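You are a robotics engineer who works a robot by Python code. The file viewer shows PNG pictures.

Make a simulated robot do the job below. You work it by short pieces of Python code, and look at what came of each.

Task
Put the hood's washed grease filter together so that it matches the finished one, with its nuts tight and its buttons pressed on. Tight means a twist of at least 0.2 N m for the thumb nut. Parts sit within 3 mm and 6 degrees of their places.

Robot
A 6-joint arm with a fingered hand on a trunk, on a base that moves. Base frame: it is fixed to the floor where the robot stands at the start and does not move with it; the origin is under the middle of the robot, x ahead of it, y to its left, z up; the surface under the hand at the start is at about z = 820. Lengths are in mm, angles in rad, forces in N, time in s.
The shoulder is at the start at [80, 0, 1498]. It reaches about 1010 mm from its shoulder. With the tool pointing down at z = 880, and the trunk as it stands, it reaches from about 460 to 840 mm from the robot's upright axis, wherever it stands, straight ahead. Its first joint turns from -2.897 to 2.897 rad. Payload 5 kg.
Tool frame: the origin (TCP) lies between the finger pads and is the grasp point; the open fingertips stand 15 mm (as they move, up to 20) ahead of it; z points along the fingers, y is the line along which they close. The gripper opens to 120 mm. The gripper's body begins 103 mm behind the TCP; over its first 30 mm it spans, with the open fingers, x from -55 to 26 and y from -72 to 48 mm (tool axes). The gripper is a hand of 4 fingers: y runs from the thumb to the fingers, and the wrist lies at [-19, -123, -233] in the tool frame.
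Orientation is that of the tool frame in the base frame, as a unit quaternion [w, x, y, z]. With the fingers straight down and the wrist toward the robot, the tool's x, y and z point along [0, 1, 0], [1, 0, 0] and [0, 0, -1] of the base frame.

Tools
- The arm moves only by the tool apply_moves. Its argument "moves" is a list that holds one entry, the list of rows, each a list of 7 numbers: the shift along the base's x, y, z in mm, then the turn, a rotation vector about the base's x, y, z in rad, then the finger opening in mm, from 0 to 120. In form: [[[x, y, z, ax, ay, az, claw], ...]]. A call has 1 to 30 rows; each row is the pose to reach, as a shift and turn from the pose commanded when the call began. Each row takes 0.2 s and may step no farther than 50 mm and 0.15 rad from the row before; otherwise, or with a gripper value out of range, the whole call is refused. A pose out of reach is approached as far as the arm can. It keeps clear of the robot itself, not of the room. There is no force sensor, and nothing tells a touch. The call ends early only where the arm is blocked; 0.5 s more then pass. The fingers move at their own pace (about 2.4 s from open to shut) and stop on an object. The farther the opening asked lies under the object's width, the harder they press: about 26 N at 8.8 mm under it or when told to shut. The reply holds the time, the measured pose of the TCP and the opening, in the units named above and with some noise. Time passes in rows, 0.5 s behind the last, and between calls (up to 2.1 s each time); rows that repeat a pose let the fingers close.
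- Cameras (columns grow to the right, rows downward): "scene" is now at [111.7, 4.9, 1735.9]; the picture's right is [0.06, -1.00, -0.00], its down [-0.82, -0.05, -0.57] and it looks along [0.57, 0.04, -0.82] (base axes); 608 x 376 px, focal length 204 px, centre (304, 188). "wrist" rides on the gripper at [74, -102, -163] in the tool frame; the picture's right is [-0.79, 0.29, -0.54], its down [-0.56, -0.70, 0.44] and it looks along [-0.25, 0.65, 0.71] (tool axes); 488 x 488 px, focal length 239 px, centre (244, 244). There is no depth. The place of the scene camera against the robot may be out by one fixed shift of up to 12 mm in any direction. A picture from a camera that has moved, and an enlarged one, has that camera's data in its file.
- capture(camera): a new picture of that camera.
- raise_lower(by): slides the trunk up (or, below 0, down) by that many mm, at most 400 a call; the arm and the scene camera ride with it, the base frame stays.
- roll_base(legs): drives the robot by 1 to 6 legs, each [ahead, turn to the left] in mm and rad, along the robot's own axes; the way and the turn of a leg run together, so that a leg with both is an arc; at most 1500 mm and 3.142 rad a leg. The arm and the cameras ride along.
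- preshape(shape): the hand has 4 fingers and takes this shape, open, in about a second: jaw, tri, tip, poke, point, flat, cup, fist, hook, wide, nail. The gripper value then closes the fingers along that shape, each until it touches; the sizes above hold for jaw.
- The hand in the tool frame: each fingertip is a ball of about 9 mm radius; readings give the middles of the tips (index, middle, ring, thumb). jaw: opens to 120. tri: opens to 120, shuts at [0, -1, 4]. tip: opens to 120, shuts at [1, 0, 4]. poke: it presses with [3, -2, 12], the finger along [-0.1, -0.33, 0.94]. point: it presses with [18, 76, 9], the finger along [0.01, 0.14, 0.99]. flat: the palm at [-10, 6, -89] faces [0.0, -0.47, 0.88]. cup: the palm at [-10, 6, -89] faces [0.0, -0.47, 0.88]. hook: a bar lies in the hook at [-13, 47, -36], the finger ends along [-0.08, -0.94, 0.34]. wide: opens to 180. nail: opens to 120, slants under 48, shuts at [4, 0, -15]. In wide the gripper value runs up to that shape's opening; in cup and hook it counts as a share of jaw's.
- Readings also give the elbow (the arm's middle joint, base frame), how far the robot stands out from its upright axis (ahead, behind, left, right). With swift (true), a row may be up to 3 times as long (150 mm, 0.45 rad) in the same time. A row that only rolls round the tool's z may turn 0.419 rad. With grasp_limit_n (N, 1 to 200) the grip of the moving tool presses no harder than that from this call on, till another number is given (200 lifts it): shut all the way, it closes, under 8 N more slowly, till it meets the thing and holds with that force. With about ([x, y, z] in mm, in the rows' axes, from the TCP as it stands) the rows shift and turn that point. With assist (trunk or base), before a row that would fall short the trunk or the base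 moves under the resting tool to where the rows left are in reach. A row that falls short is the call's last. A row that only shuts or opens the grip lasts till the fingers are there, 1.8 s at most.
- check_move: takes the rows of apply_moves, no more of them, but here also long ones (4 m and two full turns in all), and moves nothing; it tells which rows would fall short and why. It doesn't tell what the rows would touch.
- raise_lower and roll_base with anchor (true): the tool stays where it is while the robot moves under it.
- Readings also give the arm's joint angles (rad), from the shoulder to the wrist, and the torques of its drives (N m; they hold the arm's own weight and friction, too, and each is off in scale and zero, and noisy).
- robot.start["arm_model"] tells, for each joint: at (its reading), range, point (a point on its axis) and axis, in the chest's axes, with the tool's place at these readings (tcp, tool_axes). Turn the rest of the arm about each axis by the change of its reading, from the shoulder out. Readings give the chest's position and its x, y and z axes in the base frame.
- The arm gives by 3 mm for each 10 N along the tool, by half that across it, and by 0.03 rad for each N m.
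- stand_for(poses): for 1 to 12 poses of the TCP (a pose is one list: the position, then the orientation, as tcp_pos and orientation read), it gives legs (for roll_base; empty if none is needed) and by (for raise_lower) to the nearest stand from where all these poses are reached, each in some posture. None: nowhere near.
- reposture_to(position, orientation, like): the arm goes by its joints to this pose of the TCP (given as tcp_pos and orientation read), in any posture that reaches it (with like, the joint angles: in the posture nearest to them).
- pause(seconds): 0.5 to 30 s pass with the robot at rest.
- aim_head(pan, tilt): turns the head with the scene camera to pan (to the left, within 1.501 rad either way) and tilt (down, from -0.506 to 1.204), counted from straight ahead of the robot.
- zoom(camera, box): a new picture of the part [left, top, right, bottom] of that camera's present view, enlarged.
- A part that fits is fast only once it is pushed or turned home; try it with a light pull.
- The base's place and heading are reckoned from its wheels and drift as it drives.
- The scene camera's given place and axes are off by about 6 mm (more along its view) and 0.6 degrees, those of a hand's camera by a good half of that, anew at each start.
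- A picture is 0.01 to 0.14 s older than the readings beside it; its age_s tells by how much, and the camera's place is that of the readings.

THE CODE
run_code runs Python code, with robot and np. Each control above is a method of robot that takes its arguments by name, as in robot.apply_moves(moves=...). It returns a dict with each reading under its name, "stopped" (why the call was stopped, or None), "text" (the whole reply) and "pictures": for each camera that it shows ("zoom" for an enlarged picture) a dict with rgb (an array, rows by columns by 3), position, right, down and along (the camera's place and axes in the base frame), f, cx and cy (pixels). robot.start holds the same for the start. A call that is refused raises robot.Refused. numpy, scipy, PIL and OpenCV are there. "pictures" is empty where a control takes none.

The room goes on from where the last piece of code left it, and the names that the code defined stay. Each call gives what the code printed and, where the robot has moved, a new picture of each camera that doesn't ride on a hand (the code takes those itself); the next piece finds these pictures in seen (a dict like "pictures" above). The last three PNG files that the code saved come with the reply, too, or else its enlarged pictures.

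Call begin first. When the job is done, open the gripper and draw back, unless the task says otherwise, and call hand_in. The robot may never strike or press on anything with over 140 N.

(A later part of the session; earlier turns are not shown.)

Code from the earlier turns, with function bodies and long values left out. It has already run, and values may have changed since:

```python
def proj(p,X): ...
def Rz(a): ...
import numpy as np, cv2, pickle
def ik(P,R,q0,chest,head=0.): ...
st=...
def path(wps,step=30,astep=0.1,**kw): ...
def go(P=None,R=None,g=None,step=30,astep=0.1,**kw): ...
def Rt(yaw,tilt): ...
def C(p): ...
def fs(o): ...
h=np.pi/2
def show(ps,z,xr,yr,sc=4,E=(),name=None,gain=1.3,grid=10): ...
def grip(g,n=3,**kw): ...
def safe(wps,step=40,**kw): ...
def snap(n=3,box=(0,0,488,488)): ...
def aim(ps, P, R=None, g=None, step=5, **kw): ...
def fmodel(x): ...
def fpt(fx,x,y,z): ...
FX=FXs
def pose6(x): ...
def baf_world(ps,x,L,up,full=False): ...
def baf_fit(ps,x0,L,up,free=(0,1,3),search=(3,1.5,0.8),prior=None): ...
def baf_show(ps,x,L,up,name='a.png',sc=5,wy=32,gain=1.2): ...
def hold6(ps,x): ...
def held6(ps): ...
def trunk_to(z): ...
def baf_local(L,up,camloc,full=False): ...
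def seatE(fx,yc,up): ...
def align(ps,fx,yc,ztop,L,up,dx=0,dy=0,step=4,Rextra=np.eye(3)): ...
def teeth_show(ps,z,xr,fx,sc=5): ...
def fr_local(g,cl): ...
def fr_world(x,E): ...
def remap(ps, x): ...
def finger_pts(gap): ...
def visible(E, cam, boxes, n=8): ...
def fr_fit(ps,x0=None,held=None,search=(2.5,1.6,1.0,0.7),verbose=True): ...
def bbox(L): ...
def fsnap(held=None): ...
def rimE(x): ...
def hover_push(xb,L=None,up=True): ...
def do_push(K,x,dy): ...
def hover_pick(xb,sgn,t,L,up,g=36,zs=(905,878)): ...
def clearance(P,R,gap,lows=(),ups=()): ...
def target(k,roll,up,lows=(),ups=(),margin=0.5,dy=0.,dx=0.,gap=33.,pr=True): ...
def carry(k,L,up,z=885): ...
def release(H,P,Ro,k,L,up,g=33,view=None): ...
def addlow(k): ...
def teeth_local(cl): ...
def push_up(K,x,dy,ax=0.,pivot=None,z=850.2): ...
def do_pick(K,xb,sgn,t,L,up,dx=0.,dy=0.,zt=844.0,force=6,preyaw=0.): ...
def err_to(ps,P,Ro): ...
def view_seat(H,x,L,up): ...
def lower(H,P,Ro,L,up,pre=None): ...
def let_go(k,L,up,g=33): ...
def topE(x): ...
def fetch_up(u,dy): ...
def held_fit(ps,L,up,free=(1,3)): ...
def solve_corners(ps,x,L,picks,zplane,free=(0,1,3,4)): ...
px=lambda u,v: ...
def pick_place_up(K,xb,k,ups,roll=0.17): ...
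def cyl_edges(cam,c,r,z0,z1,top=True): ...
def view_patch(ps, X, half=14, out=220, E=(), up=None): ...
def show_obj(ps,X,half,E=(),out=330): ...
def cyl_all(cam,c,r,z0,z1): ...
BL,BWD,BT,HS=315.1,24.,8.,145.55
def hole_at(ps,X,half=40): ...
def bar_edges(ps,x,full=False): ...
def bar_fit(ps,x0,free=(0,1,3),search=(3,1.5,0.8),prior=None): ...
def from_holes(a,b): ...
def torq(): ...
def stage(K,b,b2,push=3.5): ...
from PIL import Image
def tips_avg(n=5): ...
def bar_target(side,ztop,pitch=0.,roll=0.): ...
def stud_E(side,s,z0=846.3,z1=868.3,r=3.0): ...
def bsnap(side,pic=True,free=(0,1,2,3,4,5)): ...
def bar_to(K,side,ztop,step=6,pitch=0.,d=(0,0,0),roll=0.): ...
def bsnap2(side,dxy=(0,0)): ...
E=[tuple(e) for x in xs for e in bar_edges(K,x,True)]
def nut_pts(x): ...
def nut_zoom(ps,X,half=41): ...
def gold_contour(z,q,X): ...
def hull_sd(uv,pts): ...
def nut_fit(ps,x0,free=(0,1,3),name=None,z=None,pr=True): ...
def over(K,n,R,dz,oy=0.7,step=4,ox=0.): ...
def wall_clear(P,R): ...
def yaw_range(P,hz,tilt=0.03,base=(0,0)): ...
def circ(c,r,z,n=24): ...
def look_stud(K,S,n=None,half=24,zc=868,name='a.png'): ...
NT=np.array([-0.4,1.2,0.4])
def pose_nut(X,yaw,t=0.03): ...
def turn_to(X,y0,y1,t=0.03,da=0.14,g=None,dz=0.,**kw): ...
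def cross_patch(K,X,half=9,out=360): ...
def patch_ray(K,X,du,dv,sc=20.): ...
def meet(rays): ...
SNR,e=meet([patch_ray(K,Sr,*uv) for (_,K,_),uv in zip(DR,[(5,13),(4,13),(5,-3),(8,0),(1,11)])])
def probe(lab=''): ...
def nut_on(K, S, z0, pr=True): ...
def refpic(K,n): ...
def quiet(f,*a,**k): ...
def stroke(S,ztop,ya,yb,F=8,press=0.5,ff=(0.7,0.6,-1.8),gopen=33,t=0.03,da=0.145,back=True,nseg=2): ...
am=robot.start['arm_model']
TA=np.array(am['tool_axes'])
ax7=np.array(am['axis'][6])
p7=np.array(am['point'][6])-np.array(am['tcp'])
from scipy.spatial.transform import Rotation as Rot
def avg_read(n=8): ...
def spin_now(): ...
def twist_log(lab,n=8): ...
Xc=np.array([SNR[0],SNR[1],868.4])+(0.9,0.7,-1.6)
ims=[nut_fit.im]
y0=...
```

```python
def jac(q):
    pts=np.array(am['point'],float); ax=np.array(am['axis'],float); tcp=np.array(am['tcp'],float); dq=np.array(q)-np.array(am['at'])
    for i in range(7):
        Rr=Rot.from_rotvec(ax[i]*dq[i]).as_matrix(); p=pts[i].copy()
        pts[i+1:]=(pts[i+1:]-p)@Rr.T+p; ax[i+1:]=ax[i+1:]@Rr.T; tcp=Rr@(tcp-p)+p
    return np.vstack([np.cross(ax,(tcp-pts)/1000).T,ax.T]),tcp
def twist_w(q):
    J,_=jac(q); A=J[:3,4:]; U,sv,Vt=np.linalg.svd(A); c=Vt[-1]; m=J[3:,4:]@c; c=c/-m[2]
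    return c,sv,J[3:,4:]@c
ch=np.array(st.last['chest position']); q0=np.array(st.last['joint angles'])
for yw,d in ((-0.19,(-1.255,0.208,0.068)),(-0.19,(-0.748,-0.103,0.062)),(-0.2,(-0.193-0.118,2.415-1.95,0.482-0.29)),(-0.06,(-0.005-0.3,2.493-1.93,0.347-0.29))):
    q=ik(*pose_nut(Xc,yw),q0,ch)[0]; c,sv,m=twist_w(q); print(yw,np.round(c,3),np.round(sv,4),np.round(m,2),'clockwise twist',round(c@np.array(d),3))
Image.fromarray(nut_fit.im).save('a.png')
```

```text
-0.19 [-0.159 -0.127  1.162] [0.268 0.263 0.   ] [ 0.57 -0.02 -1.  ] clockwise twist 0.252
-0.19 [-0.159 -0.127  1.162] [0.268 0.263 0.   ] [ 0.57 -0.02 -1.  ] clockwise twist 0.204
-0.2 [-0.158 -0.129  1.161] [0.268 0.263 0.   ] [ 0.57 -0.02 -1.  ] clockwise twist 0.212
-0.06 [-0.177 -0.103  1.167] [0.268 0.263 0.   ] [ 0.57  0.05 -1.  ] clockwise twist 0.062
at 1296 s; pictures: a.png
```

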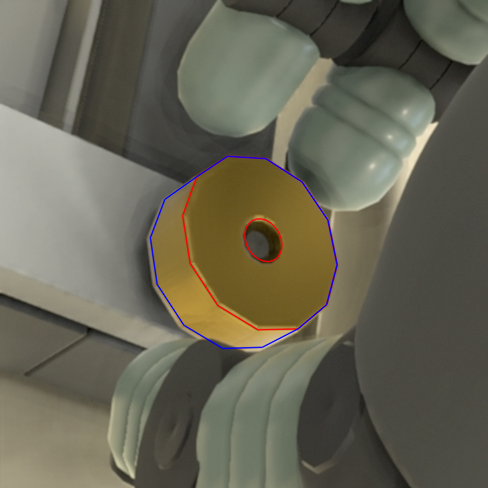

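```python
def tw_read(n=6):
    T,sd,q=avg_read(n); c,_,_=twist_w(st.last['joint angles']); return float(c@T[4:]),T,q[2]
def tw_log(lab,base=0,n=6):
    v,T,lag=tw_read(n); s,nt=spin_now(); print(lab,'twist',round(v-base,3),'j5-7',np.round(T[4:],2),'lag',round(lag,4),'spin',round(s,3),'in tool',np.round(nt[:2],1),'tips',np.round(np.array(st.last['fingertips'])[[0,1,3],:2].ravel()).astype(int).tolist()); return v
turn_to(Xc,0.2,0.32); turn_to(Xc,0.32,0.25,da=0.035); B0=tw_log('open'); ims=[nut_fit.im]
quiet(grip,0,grasp_limit_n=200); y0=0.25
for k in range(6):
    turn_to(Xc,y0,y0-0.17,da=0.06); y0-=0.17; tw_log(round(y0,2),B0,n=5)
ims.append(nut_fit.im)
quiet(grip,33); tw_log('open',B0); ims.append(nut_fit.im)
Image.fromarray(np.hstack(ims)).save('a.png')
```

```text
open twist 0.108 j5-7 [0.76 1.89 0.28] lag -0.0054 spin 0.075 in tool [-0.2  0.7] tips [11, 25, -11, 25, 0, -27]
0.08 twist 0.086 j5-7 [0.36 1.97 0.35] lag -0.0074 spin 0.044 in tool [0.7 0.5] tips [11, 16, -11, 17, -1, -19]
-0.09 twist 0.104 j5-7 [-0.32  1.81  0.3 ] lag -0.0065 spin 0.031 in tool [-2.4  1.2] tips [10, 15, -12, 17, 1, -18]
-0.26 twist 0.027 j5-7 [-1.05  1.72  0.18] lag -0.0112 spin 0.055 in tool [-1.4  0.8] tips [11, 16, -13, 17, 0, -19]
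-0.43 twist 0.197 j5-7 [-0.5   1.05  0.36] lag -0.0085 spin 0.519 in tool [-0.8  1. ] tips [11, 15, -10, 18, -1, -20]
-0.6 twist 0.009 j5-7 [ 0.17 -0.37  0.06] lag 0.0017 spin 0.039 in tool [ 3.9 -3. ] tips [11, 9, -15, 3, 15, 3]
-0.77 twist 0.054 j5-7 [1.73 0.53 0.32] lag -0.0009 spin 0.406 in tool [ -3.4 -12. ] tips [11, 9, -15, 3, 15, 3]
open twist 0.006 j5-7 [-1.59  2.97  0.53] lag -0.0041 spin 0.399 in tool [-6.3 -5.6] tips [10, 25, -11, 26, 0, -27]
at 1332 s; pictures: scene, a.png
```

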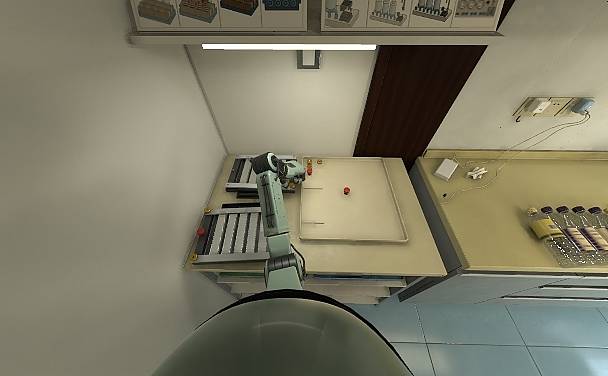

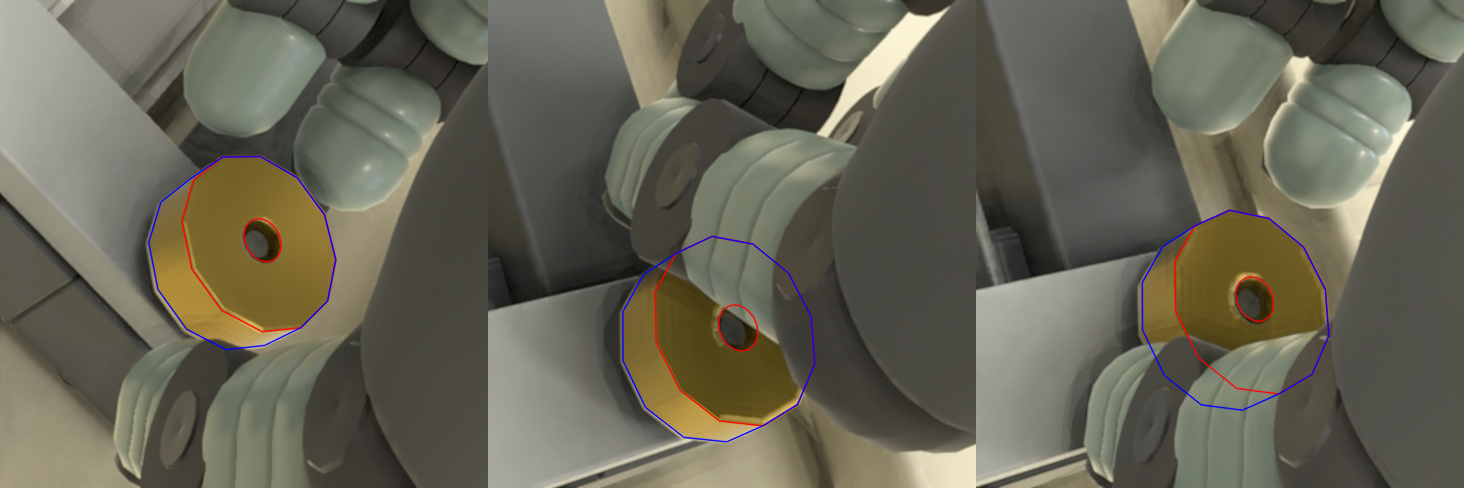

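```python
grip(46); go(st.P+[0,0,35],step=7,quiet=True)
safe([(np.array([830,200,930.]),Rt(0,0.03),None),(np.array([815,226,910.]),Rt(0,0.03),None)],step=30)
K=snap(); xf=fr_fit(K); print(xf,FX)
Image.fromarray(K[0]['rgb']).resize((976,976)).save('w.png')
show(K,855.5,(740,1060),(30,430),sc=2.5,name='a.png',grid=20)
```

```text
gap 44.7 tips [11.1, 32.4, 4.5] [0.6, -30.7, 3.4] tcp [813.7, 81.4, 868.3]
tool [813.7 226.1 912.8] cmd-tool [ 1.3 -0.1 -2.8] rot [0.004 0.006 0.001] gap 46.1
fit n 299 med|r| 0.09
[911.203 225.338  -1.048   0.004   0.      0.   ] [910.599 226.417   0.007]
at 1338 s; pictures: scene, w.png, a.png
```

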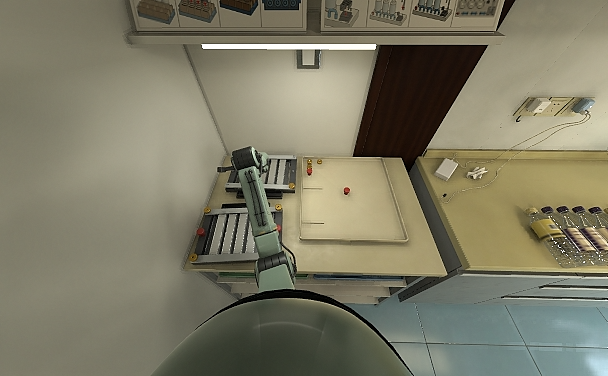

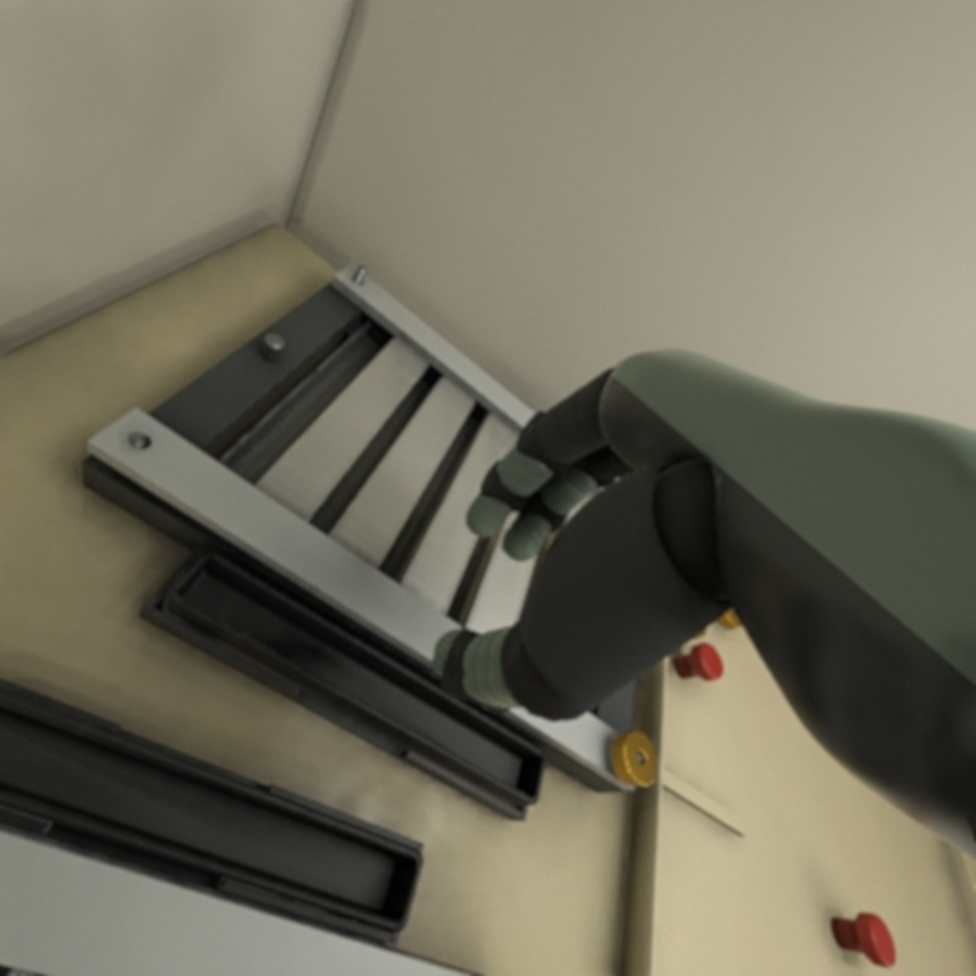

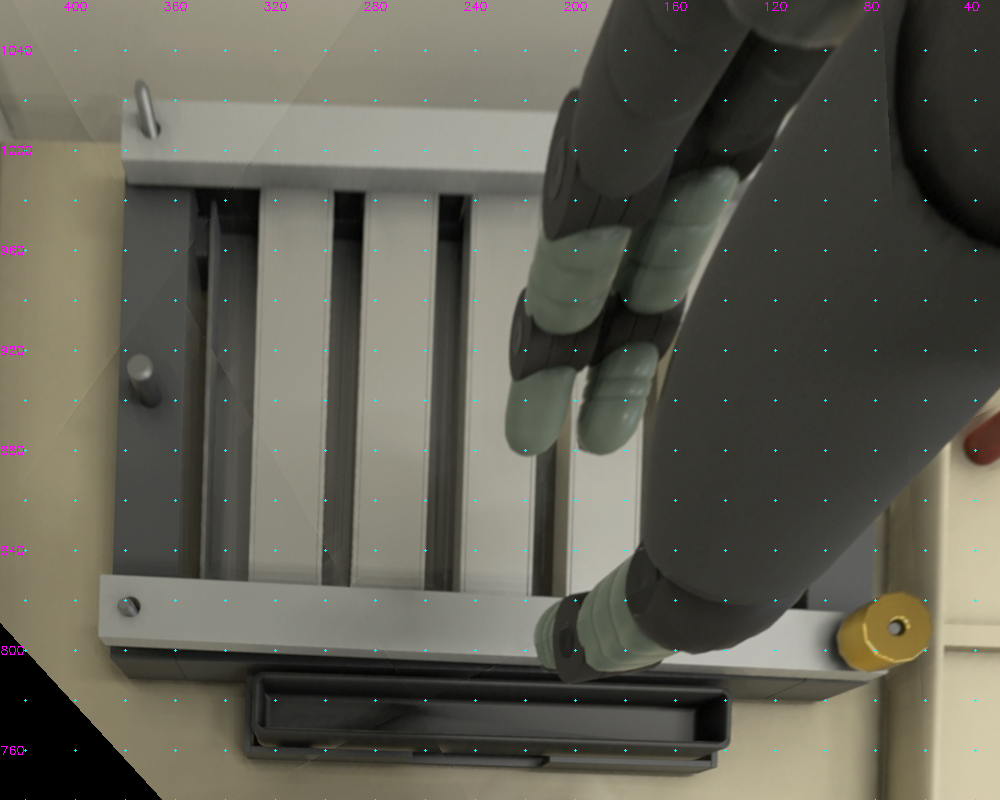

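```python
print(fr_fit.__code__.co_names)
best=None
for x0 in ([909.5,223,-1.3,-0.04,0,0],[910,222,-1.3,-0.035,0,0],[909,224,-1.3,-0.045,0,0]):
    xf=fr_fit(K,x0=np.array(x0,float),search=(3.5,2.5,1.6,1.0,0.7)); print(xf)
E=fmodel(xf)
show(K,845,(740,1060),(30,430),sc=2.5,name='a.png',grid=20,E=E)
ims=[view_patch(K,np.array([816,372,855.]),half=32,out=500),view_patch(K,np.array([806,81,858.]),half=32,out=500)]
Image.fromarray(np.hstack(ims)).save('b.png')
```

```text
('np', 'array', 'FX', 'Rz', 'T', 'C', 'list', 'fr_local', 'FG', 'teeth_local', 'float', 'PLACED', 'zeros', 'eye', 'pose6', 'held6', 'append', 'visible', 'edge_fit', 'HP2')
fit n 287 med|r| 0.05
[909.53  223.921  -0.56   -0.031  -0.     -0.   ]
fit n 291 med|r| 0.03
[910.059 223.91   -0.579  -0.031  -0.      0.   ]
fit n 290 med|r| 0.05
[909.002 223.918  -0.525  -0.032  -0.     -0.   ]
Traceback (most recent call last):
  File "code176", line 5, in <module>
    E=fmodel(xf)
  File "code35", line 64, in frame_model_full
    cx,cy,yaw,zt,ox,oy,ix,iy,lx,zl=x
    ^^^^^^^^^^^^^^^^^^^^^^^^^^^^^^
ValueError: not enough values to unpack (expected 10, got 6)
at 1338 s; pictures: none, as the robot has not moved
```

```python
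ims=[view_patch(K,np.array([816,370,855.]),half=32,out=500),view_patch(K,np.array([807,81,858.]),half=32,out=500)]
Image.fromarray(np.hstack(ims)).save('b.png')
for p0 in (0.02,0.035):
    x=bar_fit(K,np.array([812,226.5,859.,-0.035-h,p0,0]),free=(0,1,2,3,4),search=(4,2.5,1.5,0.8))
    P_,Ro=pose6(x); print('ends top',P_+Ro@[-HS,0,0],P_+Ro@[HS,0,0])
show(K,x[2],(770,850),(50,410),sc=3,name='a.png',grid=20,E=bar_edges(K,x,True))
```

```text
fit n 510 med|r| 0.07
bar [808.1  223.42 858.71] [-1.6019, 0.0347, 0.0]
ends top [812.627 368.817 863.753] [803.578  78.033 853.658]
fit n 553 med|r| 0.09
bar [808.38 229.44 858.72] [-1.602, 0.0345, 0.0]
ends top [812.921 374.83  863.737] [803.846  84.045 853.695]
at 1338 s; pictures: b.png, a.png
```

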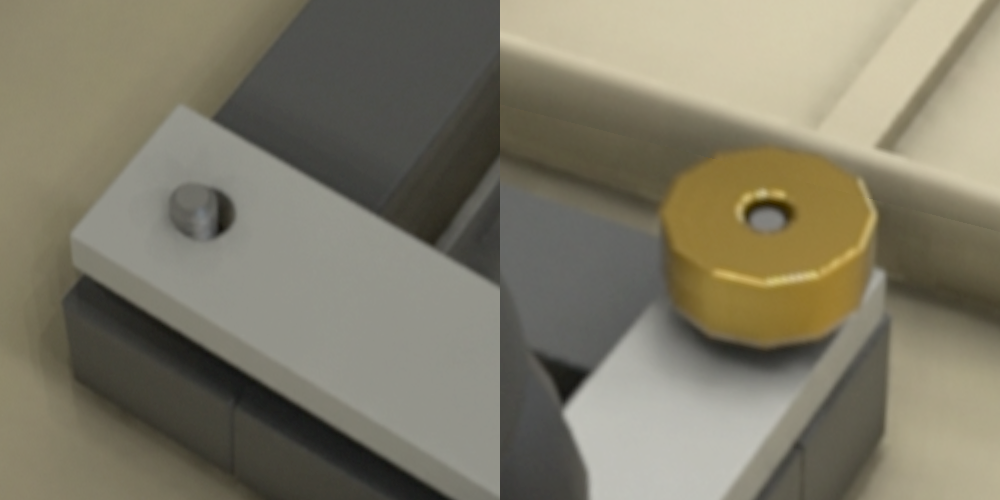

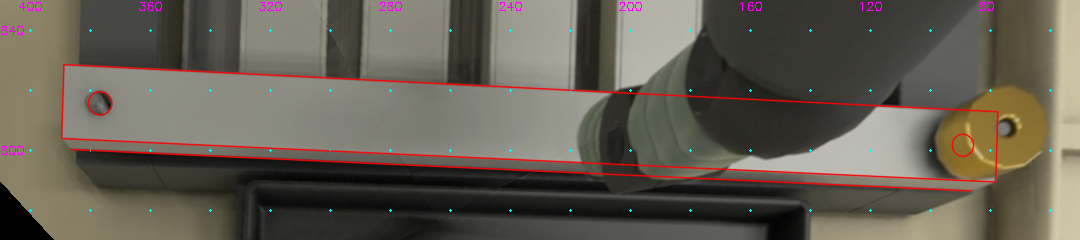

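```python
FX=np.array([909.3,223.9,-0.0315])
safe([(np.array([800,150,925.]),Rt(0.6,0.03),None),(np.array([800,90,915.]),Rt(1.4,0.2),None)],step=30)
K=snap(); Image.fromarray(K[0]['rgb']).resize((976,976)).save('w.png')
show(K,870,(560,860),(40,300),sc=3,name='a.png',grid=20)
```

```text
tool [799.1  87.9 916. ] cmd-tool [ 0.9  2.1 -1. ] rot [-0.003  0.002 -0.007] gap 46.1
at 1342 s; pictures: scene, w.png, a.png
```

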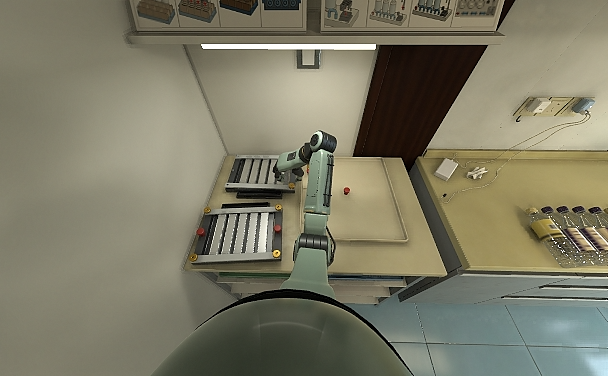

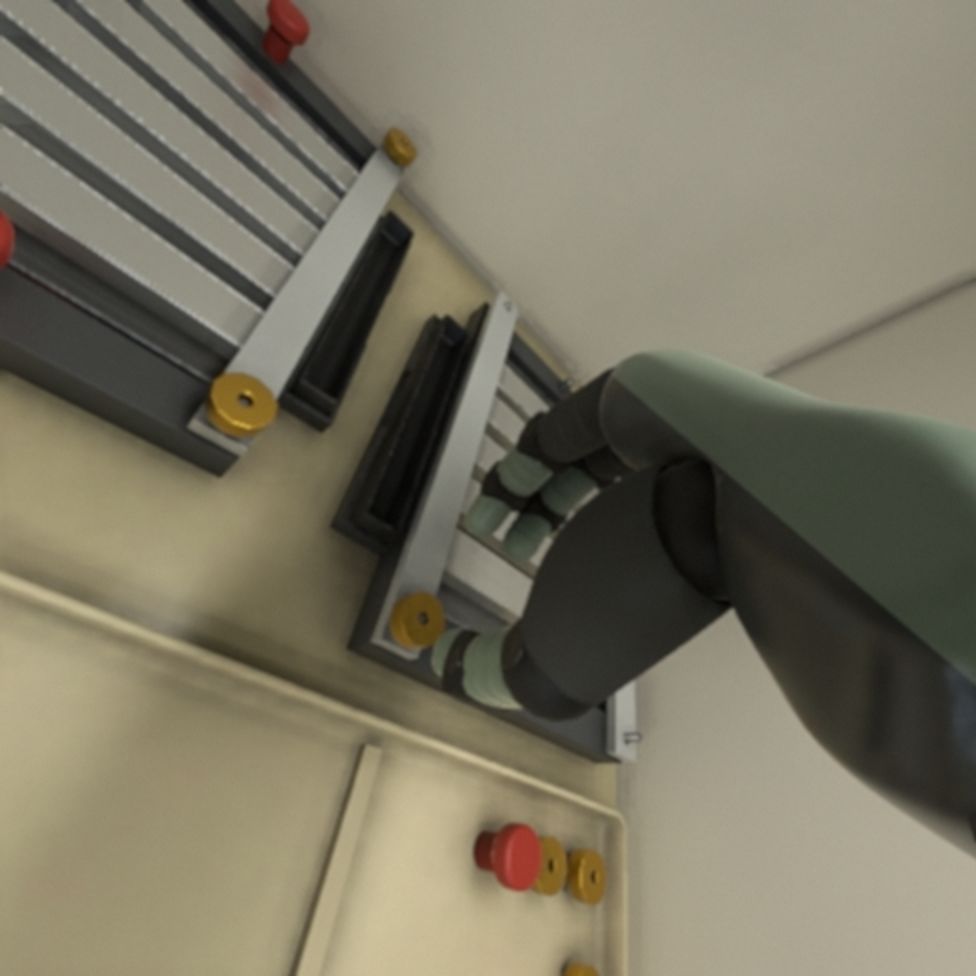

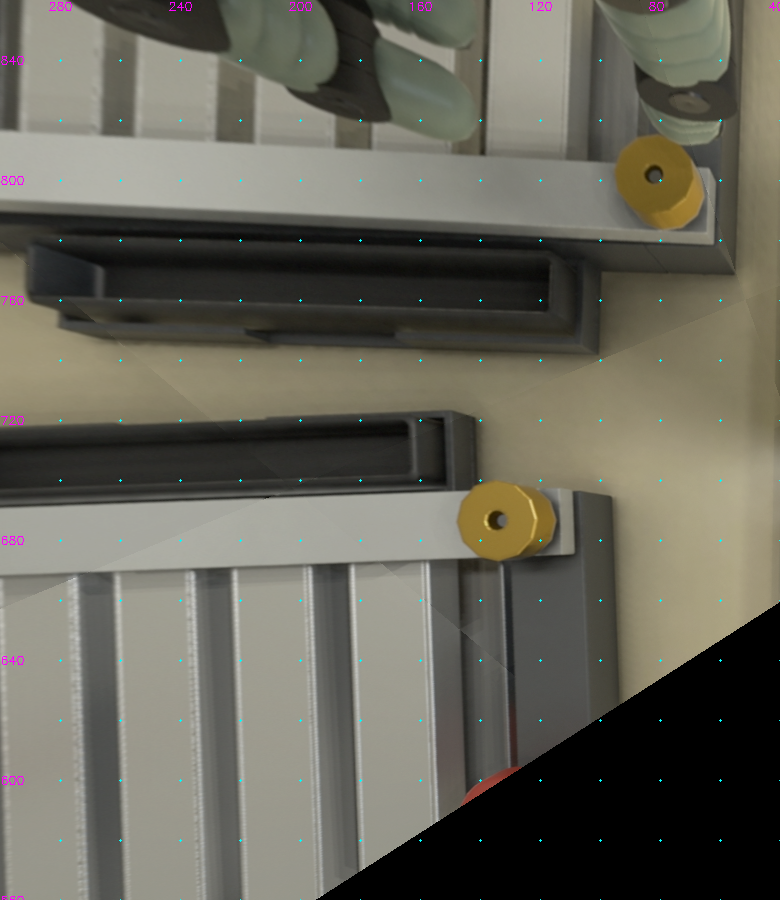

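```python
def zoom_patch(K,X,half=30,out=600):
    q=C(K[0]); d=np.linalg.norm(np.array(X)-q['position']); uv=proj(q,np.array(X,float)); hp=max(41,half*1.5*239/d*(1+((uv-244)**2).sum()/239**2)**0.75)
    hp=min(hp,240); u,v=np.clip(uv,hp,488-hp)
    z=dict(robot.zoom(camera='wrist',box=[int(u-hp),int(v-hp),int(u+hp),int(v+hp)])['pictures']['zoom'])
    for k in K[0]:
        if k not in z or k in('position','right','down','along'): z[k]=K[0][k]
    return view_patch([K[0],z],np.array(X,float),half=half,out=out)
a1=zoom_patch(K,(687,133,855),30,500); a2=zoom_patch(K,(807,80,855),30,500)
safe([(np.array([770,-20,915.]),Rt(1.45,0.2),None),(np.array([745,-110,900.]),Rt(1.5,0.2),None)],step=30)
K=snap()
b1_=zoom_patch(K,(687,130,852),32,500); b2_=zoom_patch(K,(807,78,852),32,500)
Image.fromarray(np.vstack([np.hstack([a1,a2]),np.hstack([b1_,b2_])])).save('a.png')
Image.fromarray(K[0]['rgb']).resize((976,976)).save('w.png')
```

```text
tool [ 744.2 -110.6  903.5] cmd-tool [ 0.8  0.6 -3.5] rot [-0.002 -0.001 -0.005] gap 45.9
at 1345 s; pictures: scene, a.png, w.png
```

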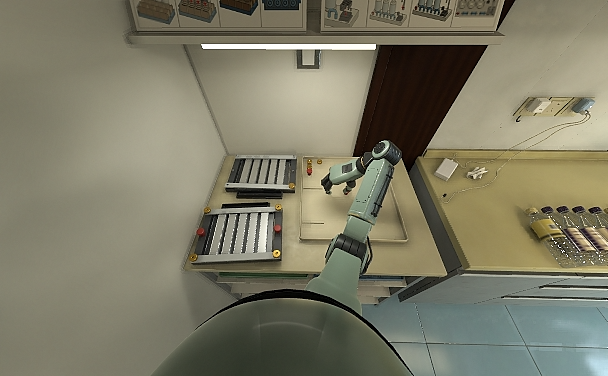

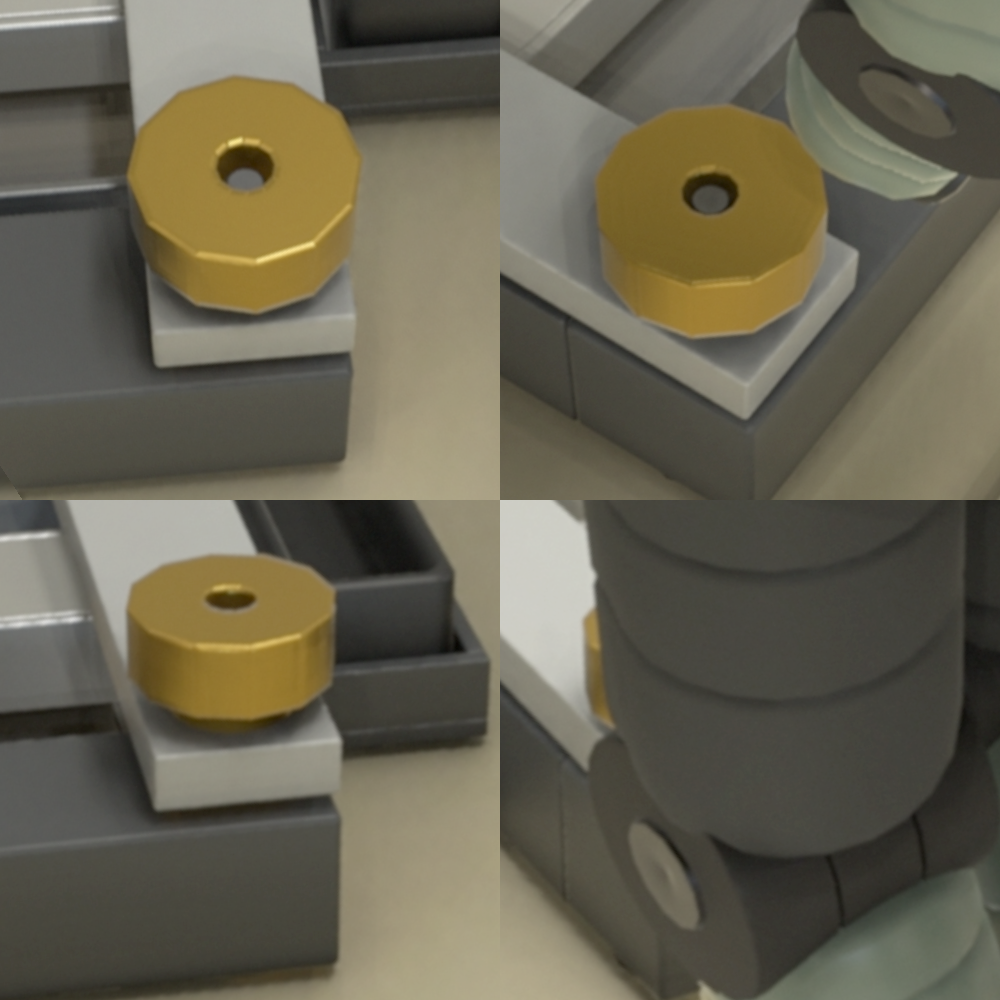

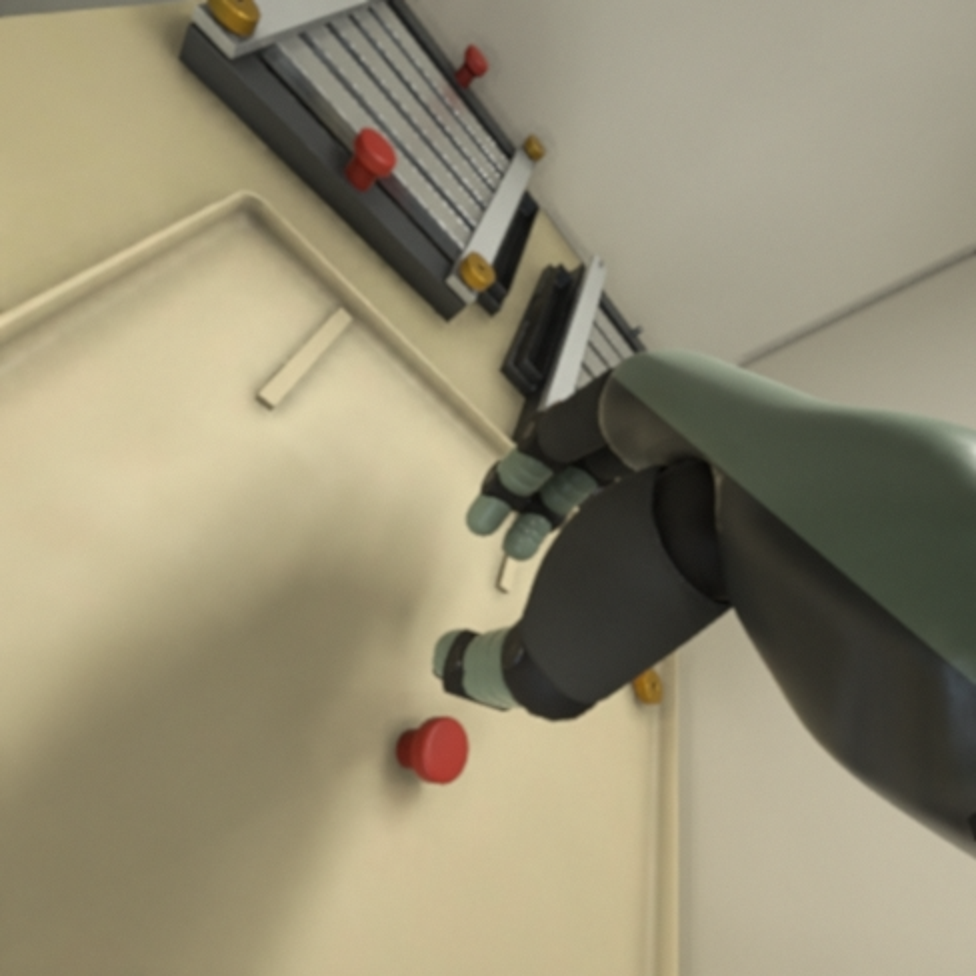

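```python
log=[(0.6,'open',(1.189,1.619,0.28)),(0.6,'shut',(1.376,2.038,0.218)),(0.5,0.257,(1.066,1.868,0.328)),(0.4,0.202,(1.066,1.883,0.418)),(0.3,0.103,(0.615,1.898,0.391)),(0.2,0.03,(0.572,1.944,0.411)),(0.1,-0.067,(0.496,1.973,0.434)),(-0.05,-0.226,(0.345,1.948,0.478)),(-0.2,-0.344,(-0.193,2.415,0.482)),(-0.35,-0.397,(-1.07,1.478,0.232)),(-0.5,-0.38,(-2.085,0.84,-0.007)),(-0.65,-0.35,(-2.602,0.607,0.015)),(-0.8,-0.4,(-2.138,0.503,0.153)),
(0.2,'open',(0.67,1.882,0.287)),(0.07,'26N',(0.045,2.265,0.313)),(-0.06,'26N',(-0.005,2.493,0.347)),(-0.19,'26N',(-0.625,1.842,0.38)),(-0.19,'open',(0.123,1.945,0.318)),(0.07,'26N',(-0.33,3.183,0.213)),(-0.06,'26N',(-0.897,2.018,0.29)),(-0.19,'26N',(-1.142,2.16,0.335)),(-0.19,'open',(0.113,1.952,0.267)),(0.25,'open',(0.76,1.89,0.28))]
ch=np.array(st.last['chest position']); q0=np.array([0,0.5,0,1.6,0,-1.4,0])
for yw,lab,T in log:
    q=ik(*pose_nut(Xc,yw),q0,ch)[0]; c,_,_=twist_w(q); print(yw,lab,np.round(c,2),round(c@np.array(T),3))
Image.fromarray(a1).save('a.png')
```

```text
0.6 open [-0.2   0.04  1.15] 0.148
0.6 shut [-0.2   0.04  1.15] 0.056
0.5 0.257 [-0.2   0.02  1.16] 0.197
0.4 0.202 [-0.2  -0.    1.16] 0.261
0.3 0.103 [-0.2  -0.03  1.17] 0.282
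0.2 0.03 [-0.2  -0.05  1.17] 0.273
0.1 -0.067 [-0.19 -0.07  1.17] 0.274
-0.05 -0.226 [-0.18 -0.1   1.17] 0.299
-0.2 -0.344 [-0.16 -0.13  1.16] 0.278
-0.35 -0.397 [-0.13 -0.15  1.15] 0.183
-0.5 -0.38 [-0.11 -0.17  1.14] 0.068
-0.65 -0.35 [-0.08 -0.19  1.14] 0.106
-0.8 -0.4 [-0.05 -0.2   1.13] 0.179
0.2 open [-0.2  -0.05  1.17] 0.111
0.07 26N [-0.19 -0.08  1.17] 0.184
-0.06 26N [-0.18 -0.1   1.17] 0.148
-0.19 26N [-0.16 -0.13  1.16] 0.306
-0.19 open [-0.16 -0.13  1.16] 0.102
0.07 26N [-0.19 -0.08  1.17] 0.069
-0.06 26N [-0.18 -0.1   1.17] 0.289
-0.19 26N [-0.16 -0.13  1.16] 0.295
-0.19 open [-0.16 -0.13  1.16] 0.043
0.25 open [-0.2  -0.04  1.17] 0.104
at 1345 s; pictures: a.png
```

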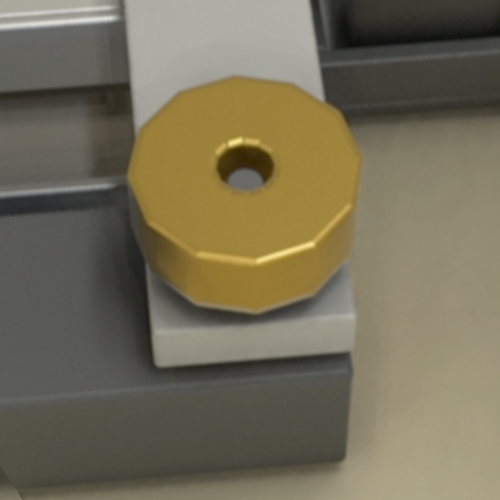

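```python
grip(36)
S0=fpt(FX,-97.6,-145.55,868.5); print(S0)
safe([(np.array([780,20,915.]),Rt(1.3,0.03),None),(S0+[0,0,35],Rt(1.2,0.03),None),(S0+[0,0,22],Rt(1.2,0.03),None)],step=25)
def locate_nut(S0,yaws,y0,dz=20,t=0.03):
    rays=[]; ims=[]; sp=[]
    for yw in yaws:
        if abs(yw-y0)>1e-6: turn_to(S0+[0,0,dz],y0,yw,t=t)
        y0=yw; K=quiet(snap,n=2); n=nut_fit(K,[*S0,0,0,0],pr=False); o=C(K[0])['position']; d=n[:3]-o; rays.append((o,d/np.linalg.norm(d))); ims.append(nut_fit.im[94:394,94:394]); sp.append(round(n[3],3))
    X,e=meet(rays); print('nut top',np.round(X,2),e,'spin',sp); Image.fromarray(np.hstack(ims)).save('a.png'); return X
NRx=locate_nut(S0,(1.2,0.4,-0.4,-1.2),1.2)
turn_to(NRx+[0,0,20],-1.2,0.0); y0=0.0
```

```text
gap 35.6 tips [10.3, 26.3, 4.8] [-0.9, -28.3, 3.6] tcp [744.0, -110.3, 903.1]
[807.164  81.496 868.5  ]
nut top [802.9   83.46 869.55] [0.57, 0.86, 0.11, 0.55] spin [np.float64(0.475), np.float64(0.419), np.float64(0.427), np.float64(0.416)]
at 1357 s; pictures: scene, a.png
```

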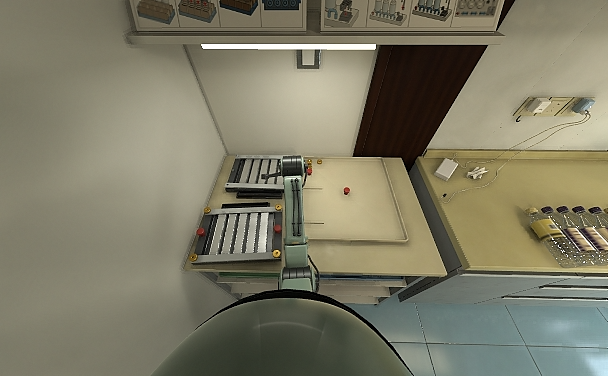

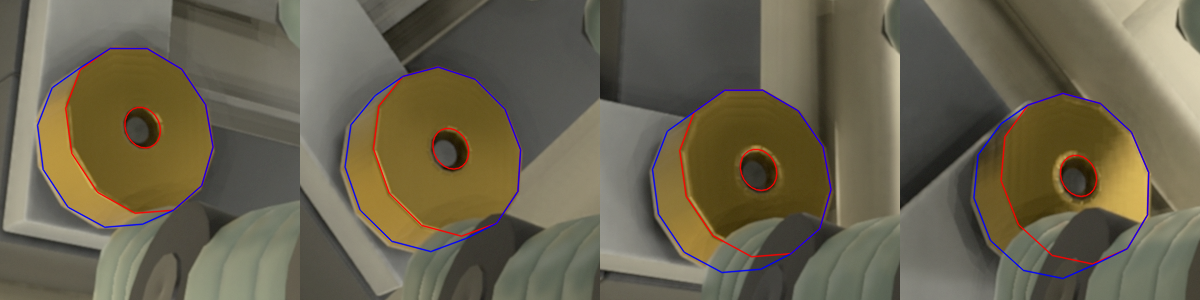

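```python
FX=np.array([904.4,225.8,-0.0315])
def rd(n=4):
    P=[];T=[];F=[];G=[]
    for i in range(n):
        r=robot.pause(seconds=0.5); P.append(r['tcp_pos']); T.append(r['joint torques']); F.append(r['fingertips']); G.append(r['finger_gap']); st.last=r
    return np.mean(P,0),np.mean(T,0),np.mean(F,0),np.mean(G)
def force(T,T0):
    J,_=jac(st.last['joint angles']); w=np.array([1/0.6,1/1.0,0,1/0.5,1/0.15,1/0.15,1/0.06]); A=J[:3].T*w[:,None]
    return np.linalg.lstsq(A,(T-T0)*w,rcond=None)[0]
def centre_on(X,yaw,dz=0.,t=0.03,it=2,off=(0,0),zfit=None):
    # put the tool so that the nut top X sits at NT (+off) in the tool, dz higher
    R_=Rt(yaw,t)
    for i in range(it):
        K=quiet(snap,n=2); n=nut_fit(K,[*X,0,0,0],pr=False); Xm=(n[:3]+np.array(X))/2
        Pt=Xm+[0,0,dz]-R_@(NT+[off[0],off[1],0]); e=Pt-K[0]['tool'][0]
        if i>0 and np.abs(e).max()<0.6: break
        aim(K,Pt,R_,step=4)
    return e
centre_on(NRx,0.0,dz=8,it=1); print(centre_on(NRx,0.0,dz=0.3,it=3))
for Fg in (8,200):
    P0,T0,_,_=rd(5); C0=st.P.copy()
    quiet(grip,0,grasp_limit_n=Fg); P1,T1,ft,g=rd(5); print('grip',Fg,'dP',np.round(P1-P0,1),'F',np.round(force(T1,T0),1),'gap',round(g,1),np.round(ft[[0,1,3]],1).tolist())
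    for k in range(1,9):
        go(C0-[0,0,1.5*k],step=1.5,quiet=True); P,T,ft,g=rd(3); print('  cmd',-1.5*k,'dz',round(P[2]-P0[2],1),'F',np.round(force(T,T0),1),'gap',round(g,1))
        if P[2]-P0[2]<-3.2: break
    go(np.array([C0[0],C0[1],C0[2]+(P[2]-P0[2])]),quiet=True); quiet(grip,33); go(C0,step=2,quiet=True)
K=quiet(snap,n=2); nut_fit(K,[*NRx,0,0,0],name='a.png')
```

```text
[ 0.812 -0.133  0.431]
grip 8 dP [ 0.1  0.  -0.2] F [-0.8  0.   0.8] gap 19.5 [[11.0, 17.9, 5.9], [-11.6, 18.3, 4.6], [0.0, -21.3, 2.8]]
  cmd -1.5 dz -0.4 F [-0.8  0.  -1.1] gap 19.6
  cmd -3.0 dz -0.8 F [-0.6  0.3 -2.4] gap 19.0
  cmd -4.5 dz -1.4 F [-0.1  0.5 -4.2] gap 18.9
  cmd -6.0 dz -1.9 F [-0.3 -0.1 -5.3] gap 18.0
  cmd -7.5 dz -1.8 F [ 0.2  0.5 -6.2] gap 17.5
  cmd -9.0 dz -2.6 F [ 0.4  0.2 -6.7] gap 18.2
  cmd -10.5 dz -4.4 F [-0.3  0.4 -6.9] gap 19.0
grip 200 dP [-0.2 -0.4 -0.5] F [0.8 1.2 2. ] gap 16.8 [[11.6, 17.6, 4.9], [-12.0, 16.1, 3.2], [0.0, -19.0, 3.1]]
  cmd -1.5 dz -1.5 F [ 1.1  0.1 -1.7] gap 16.5
  cmd -3.0 dz -1.8 F [ 3.5  0.1 -4.3] gap 15.9
  cmd -4.5 dz -2.0 F [ 0.9 -0.1 -3.8] gap 16.0
  cmd -6.0 dz -1.0 F [ 3.3  0.1 -7.8] gap 15.6
  cmd -7.5 dz -1.0 F [ 1.5  0.3 -8.6] gap 15.4
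  cmd -9.0 dz -1.2 F [  4.1   0.2 -11.7] gap 15.5
  cmd -10.5 dz -1.8 F [  2.9   0.4 -13.3] gap 15.8
  cmd -12.0 dz -4.3 F [  1.6   0.6 -14.5] gap 16.1
nut [802.38  83.67 869.55] [0.423 0.    0.   ] inl 159 / 266
at 1412 s; pictures: scene, a.png
```

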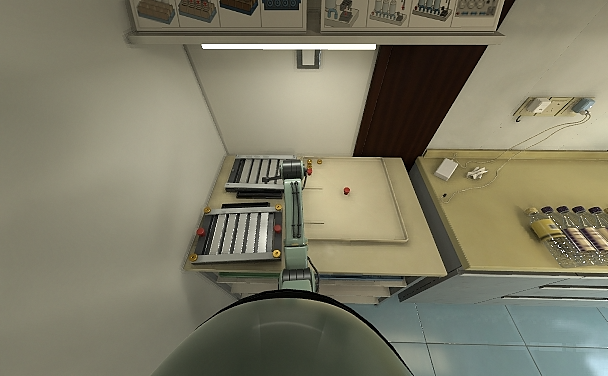

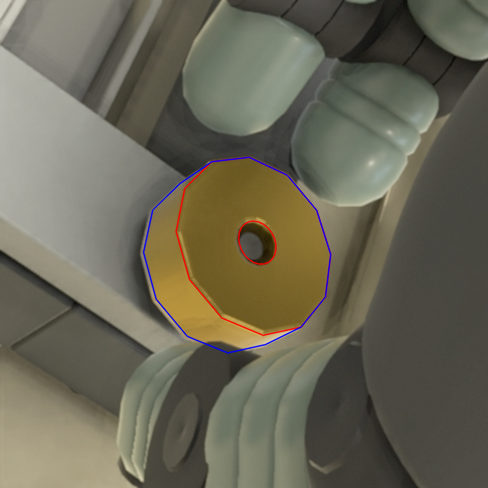

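```python
def nut_now(X):
    K=quiet(snap,n=1); Pe,Re=K[0]['tool']; n=nut_fit(K,[*(Pe+Re@NT)[:2],X[2],0,0,0],pr=False)
    n2=nut_fit(K,[*(Pe+Re@NT),0,0,0],pr=False,z=nut_fit.z)
    return n2[3],Re.T@(n2[:3]-Pe),K
def twist_run(X,ya,step,nstep,F,dz=0.3,gcmd=0,nread=6,stop_shift=2.2,t=0.03,off=(0,0),press=0.,stall=3,centre=True):
    global y0
    if centre:
        Xc=st.P+st.R@NT
        if abs(y0-(ya-np.sign(step)*0.08))>1e-6: turn_to(Xc,y0,ya-np.sign(step)*0.08,t=t)
        turn_to(Xc,ya-np.sign(step)*0.08,ya,t=t,da=0.04); y0=ya
        centre_on(X,ya,dz=dz,it=3,t=t,off=off)
    B,T0,lag0=tw_read(nread); s0,nt0,K=nut_now(X); Xc=st.P+st.R@NT; Rc=st.R.copy()
    print('open  base',round(B,3),'lag',round(lag0,4),'spin',round(s0,3),'in tool',np.round(nt0[:2],1))
    quiet(grip,gcmd,grasp_limit_n=F); tot=0; sp=s0; ntr=None; slow=0; out=[]
    if press: go(st.P-[0,0,press],step=2,quiet=True); Xc=Xc-[0,0,press]
    for k in range(nstep+1):
        if k:
            m=max(2,int(np.ceil(abs(step)/0.05))); wp=[]
            for j in range(1,m+1):
                R_=Rz(y0-ya+step*j/m)@Rc; wp.append((Xc-R_@NT,R_,None))
            path(wp,quiet=True); y0+=step
        v,T,lag=tw_read(nread); s,nt,K=nut_now(X); d=(s-sp+np.pi/12-step*(k>0)/2)%(np.pi/6)-np.pi/12+step*(k>0)/2; tot+=d; sp=s
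        if ntr is None: ntr=nt
        print('%5.2f nut %6.3f twist %6.3f lag %7.4f'%(y0,tot,v-B,lag-lag0),'F',np.round(force(T,T0),1),'in tool',np.round(nt[:2],1),'gap',st.last['finger_gap']); out.append((y0,tot,v-B))
        slow=slow+1 if (k and abs(d)<0.25*abs(step)) else 0
        if abs(nt[0]-ntr[0])>stop_shift or slow>=stall: print('stop'); break
    im=nut_fit.im
    if press: go(st.P+[0,0,press],step=3,quiet=True)
    quiet(grip,33); s,nt,K=nut_now(X); d=(s-sp+np.pi/12)%(np.pi/6)-np.pi/12; print('released: nut',round(tot+d,3),'in tool',np.round(nt[:2],1))
    Image.fromarray(np.hstack([im,nut_fit.im])).save('a.png'); return tot+d,out
tot,out=twist_run(NRx,-0.6,0.12,12,20,dz=0.5,stall=4)
```

```text
open  base 0.016 lag -0.0033 spin 0.425 in tool [0.  0.7]
-0.60 nut -0.030 twist  0.056 lag  0.0000 F [ 0.4  1.  -0.2] in tool [-0.1  0.7] gap 19.5
-0.48 nut -0.023 twist  0.028 lag  0.0000 F [2.  2.9 0.4] in tool [-0.3 -0.1] gap 18.0
-0.36 nut -0.004 twist -0.013 lag  0.0011 F [1.1 2.  0.5] in tool [0.1 0.6] gap 18.4
-0.24 nut  0.014 twist -0.129 lag  0.0038 F [ 3.5  4.3 -0.4] in tool [-0.2  0.5] gap 18.5
-0.12 nut  0.079 twist -0.174 lag  0.0102 F [0.5 3.9 1. ] in tool [-0.3  0.2] gap 16.8
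 0.00 nut  0.156 twist -0.142 lag  0.0066 F [ 0.7  2.5 -0.1] in tool [-0.4  0.5] gap 17.1
 0.12 nut  0.310 twist -0.103 lag  0.0077 F [0.5 2.  0.2] in tool [-0.6  0.6] gap 17.0
 0.24 nut  0.384 twist -0.137 lag  0.0032 F [0.4 3.1 0.7] in tool [-0.9  0.1] gap 17.2
 0.36 nut  0.514 twist -0.075 lag  0.0029 F [-0.3  3.   1.8] in tool [-0.9  0.1] gap 17.2
 0.48 nut  0.676 twist -0.056 lag  0.0097 F [0.7 0.9 2.7] in tool [-0.7  0.2] gap 18.1
 0.60 nut  0.759 twist  0.027 lag  0.0069 F [-1.6  2.9  3.1] in tool [-0.9  0.2] gap 18.1
 0.72 nut  0.876 twist  0.023 lag  0.0035 F [-1.8  3.6  3.6] in tool [-1.   0.1] gap 18.1
 0.84 nut  1.017 twist  0.045 lag  0.0087 F [-1.9  3.7  4.3] in tool [-1.   0.2] gap 18.1
released: nut 1.022 in tool [-0.5  0. ]
at 1481 s; pictures: scene, a.png
```

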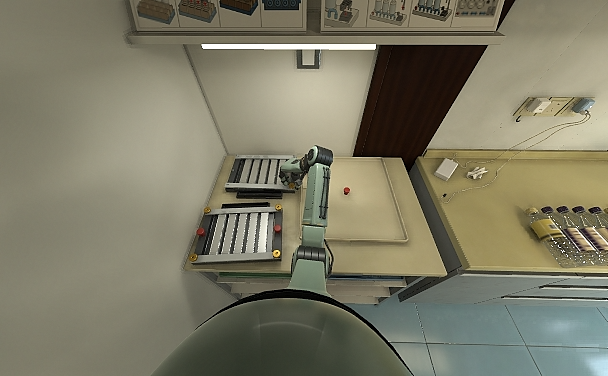

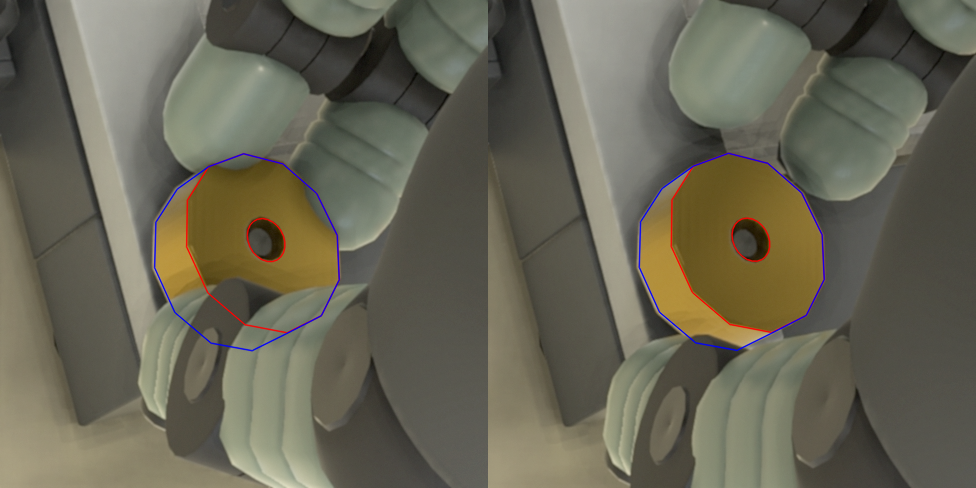

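```python
TS=[]
def tw_read(n=6):
    c,_,_=twist_w(st.last['joint angles']); T=[np.array(st.last['joint torques'])]; Q=[]
    for i in range(n):
        r=robot.pause(seconds=0.5); T.append(np.array(r['joint torques'])); w,x_,y_,z_=r['orientation']; Q.append(Rot.from_matrix(st.R@Rot.from_quat([x_,y_,z_,w]).as_matrix().T).as_rotvec()); st.last=r
    T=np.array(T); TS.append(T[:,4:]@c); return float(c@T.mean(0)[4:]),T.mean(0),np.mean(Q,0)[2]
ANG=1.02
K=quiet(snap,n=2); print(nut_fit(K,[*NRx,0,0,0]))
TS=[]; tot,out=twist_run(NRx,0.6,-0.12,13,200,dz=-0.3,stall=5); ANG+=tot; print('ANG',ANG)
print(np.round(np.mean(TS[7:],0),3))
```

```text
nut [803.02  84.63 869.55] [0.392 0.    0.   ] inl 155 / 266
[803.018  84.631 869.551   0.392   0.      0.   ]
open  base 0.166 lag -0.0047 spin 0.389 in tool [-0.3  1.2]
 0.60 nut -0.051 twist  0.018 lag -0.0018 F [-0.1 -0.  -0.6] in tool [-0.1  0.5] gap 16.3
 0.48 nut -0.058 twist  0.039 lag -0.0027 F [ 3.   0.5 -1. ] in tool [-0.   1.1] gap 16.8
 0.36 nut -0.131 twist  0.018 lag -0.0040 F [ 3.3  1.1 -1.9] in tool [0.7 0.3] gap 15.2
 0.24 nut -0.300 twist  0.075 lag  0.0004 F [ 3.4  1.9 -3. ] in tool [0.4 0.7] gap 15.6
 0.12 nut -0.380 twist  0.064 lag -0.0024 F [ 5.1  2.  -3.1] in tool [1.1 0.2] gap 15.0
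 0.00 nut -0.473 twist  0.123 lag -0.0025 F [ 4.4  1.9 -1.3] in tool [ 1.1 -0.1] gap 15.4
-0.12 nut -0.575 twist  0.119 lag -0.0066 F [ 2.1  2.8 -0.8] in tool [1.2 0.3] gap 15.5
-0.24 nut -0.734 twist  0.109 lag -0.0059 F [ 6.5  0.3 -0.9] in tool [0.3 0.7] gap 16.3
-0.36 nut -0.738 twist  0.106 lag -0.0045 F [ 6.7 -0.5 -0.9] in tool [0.8 0.2] gap 15.8
-0.48 nut -0.791 twist  0.121 lag -0.0049 F [4.4 1.7 0.3] in tool [1.8 0.8] gap 15.6
-0.60 nut -0.857 twist  0.137 lag -0.0060 F [6.2 1.1 0.5] in tool [2.4 0.7] gap 15.2
stop
released: nut -0.85 in tool [-1.4  0.4]
ANG 0.16984199822998702
[0.322 0.273 0.269 0.283 0.327 0.254 0.261]
at 1542 s; pictures: scene, a.png
```

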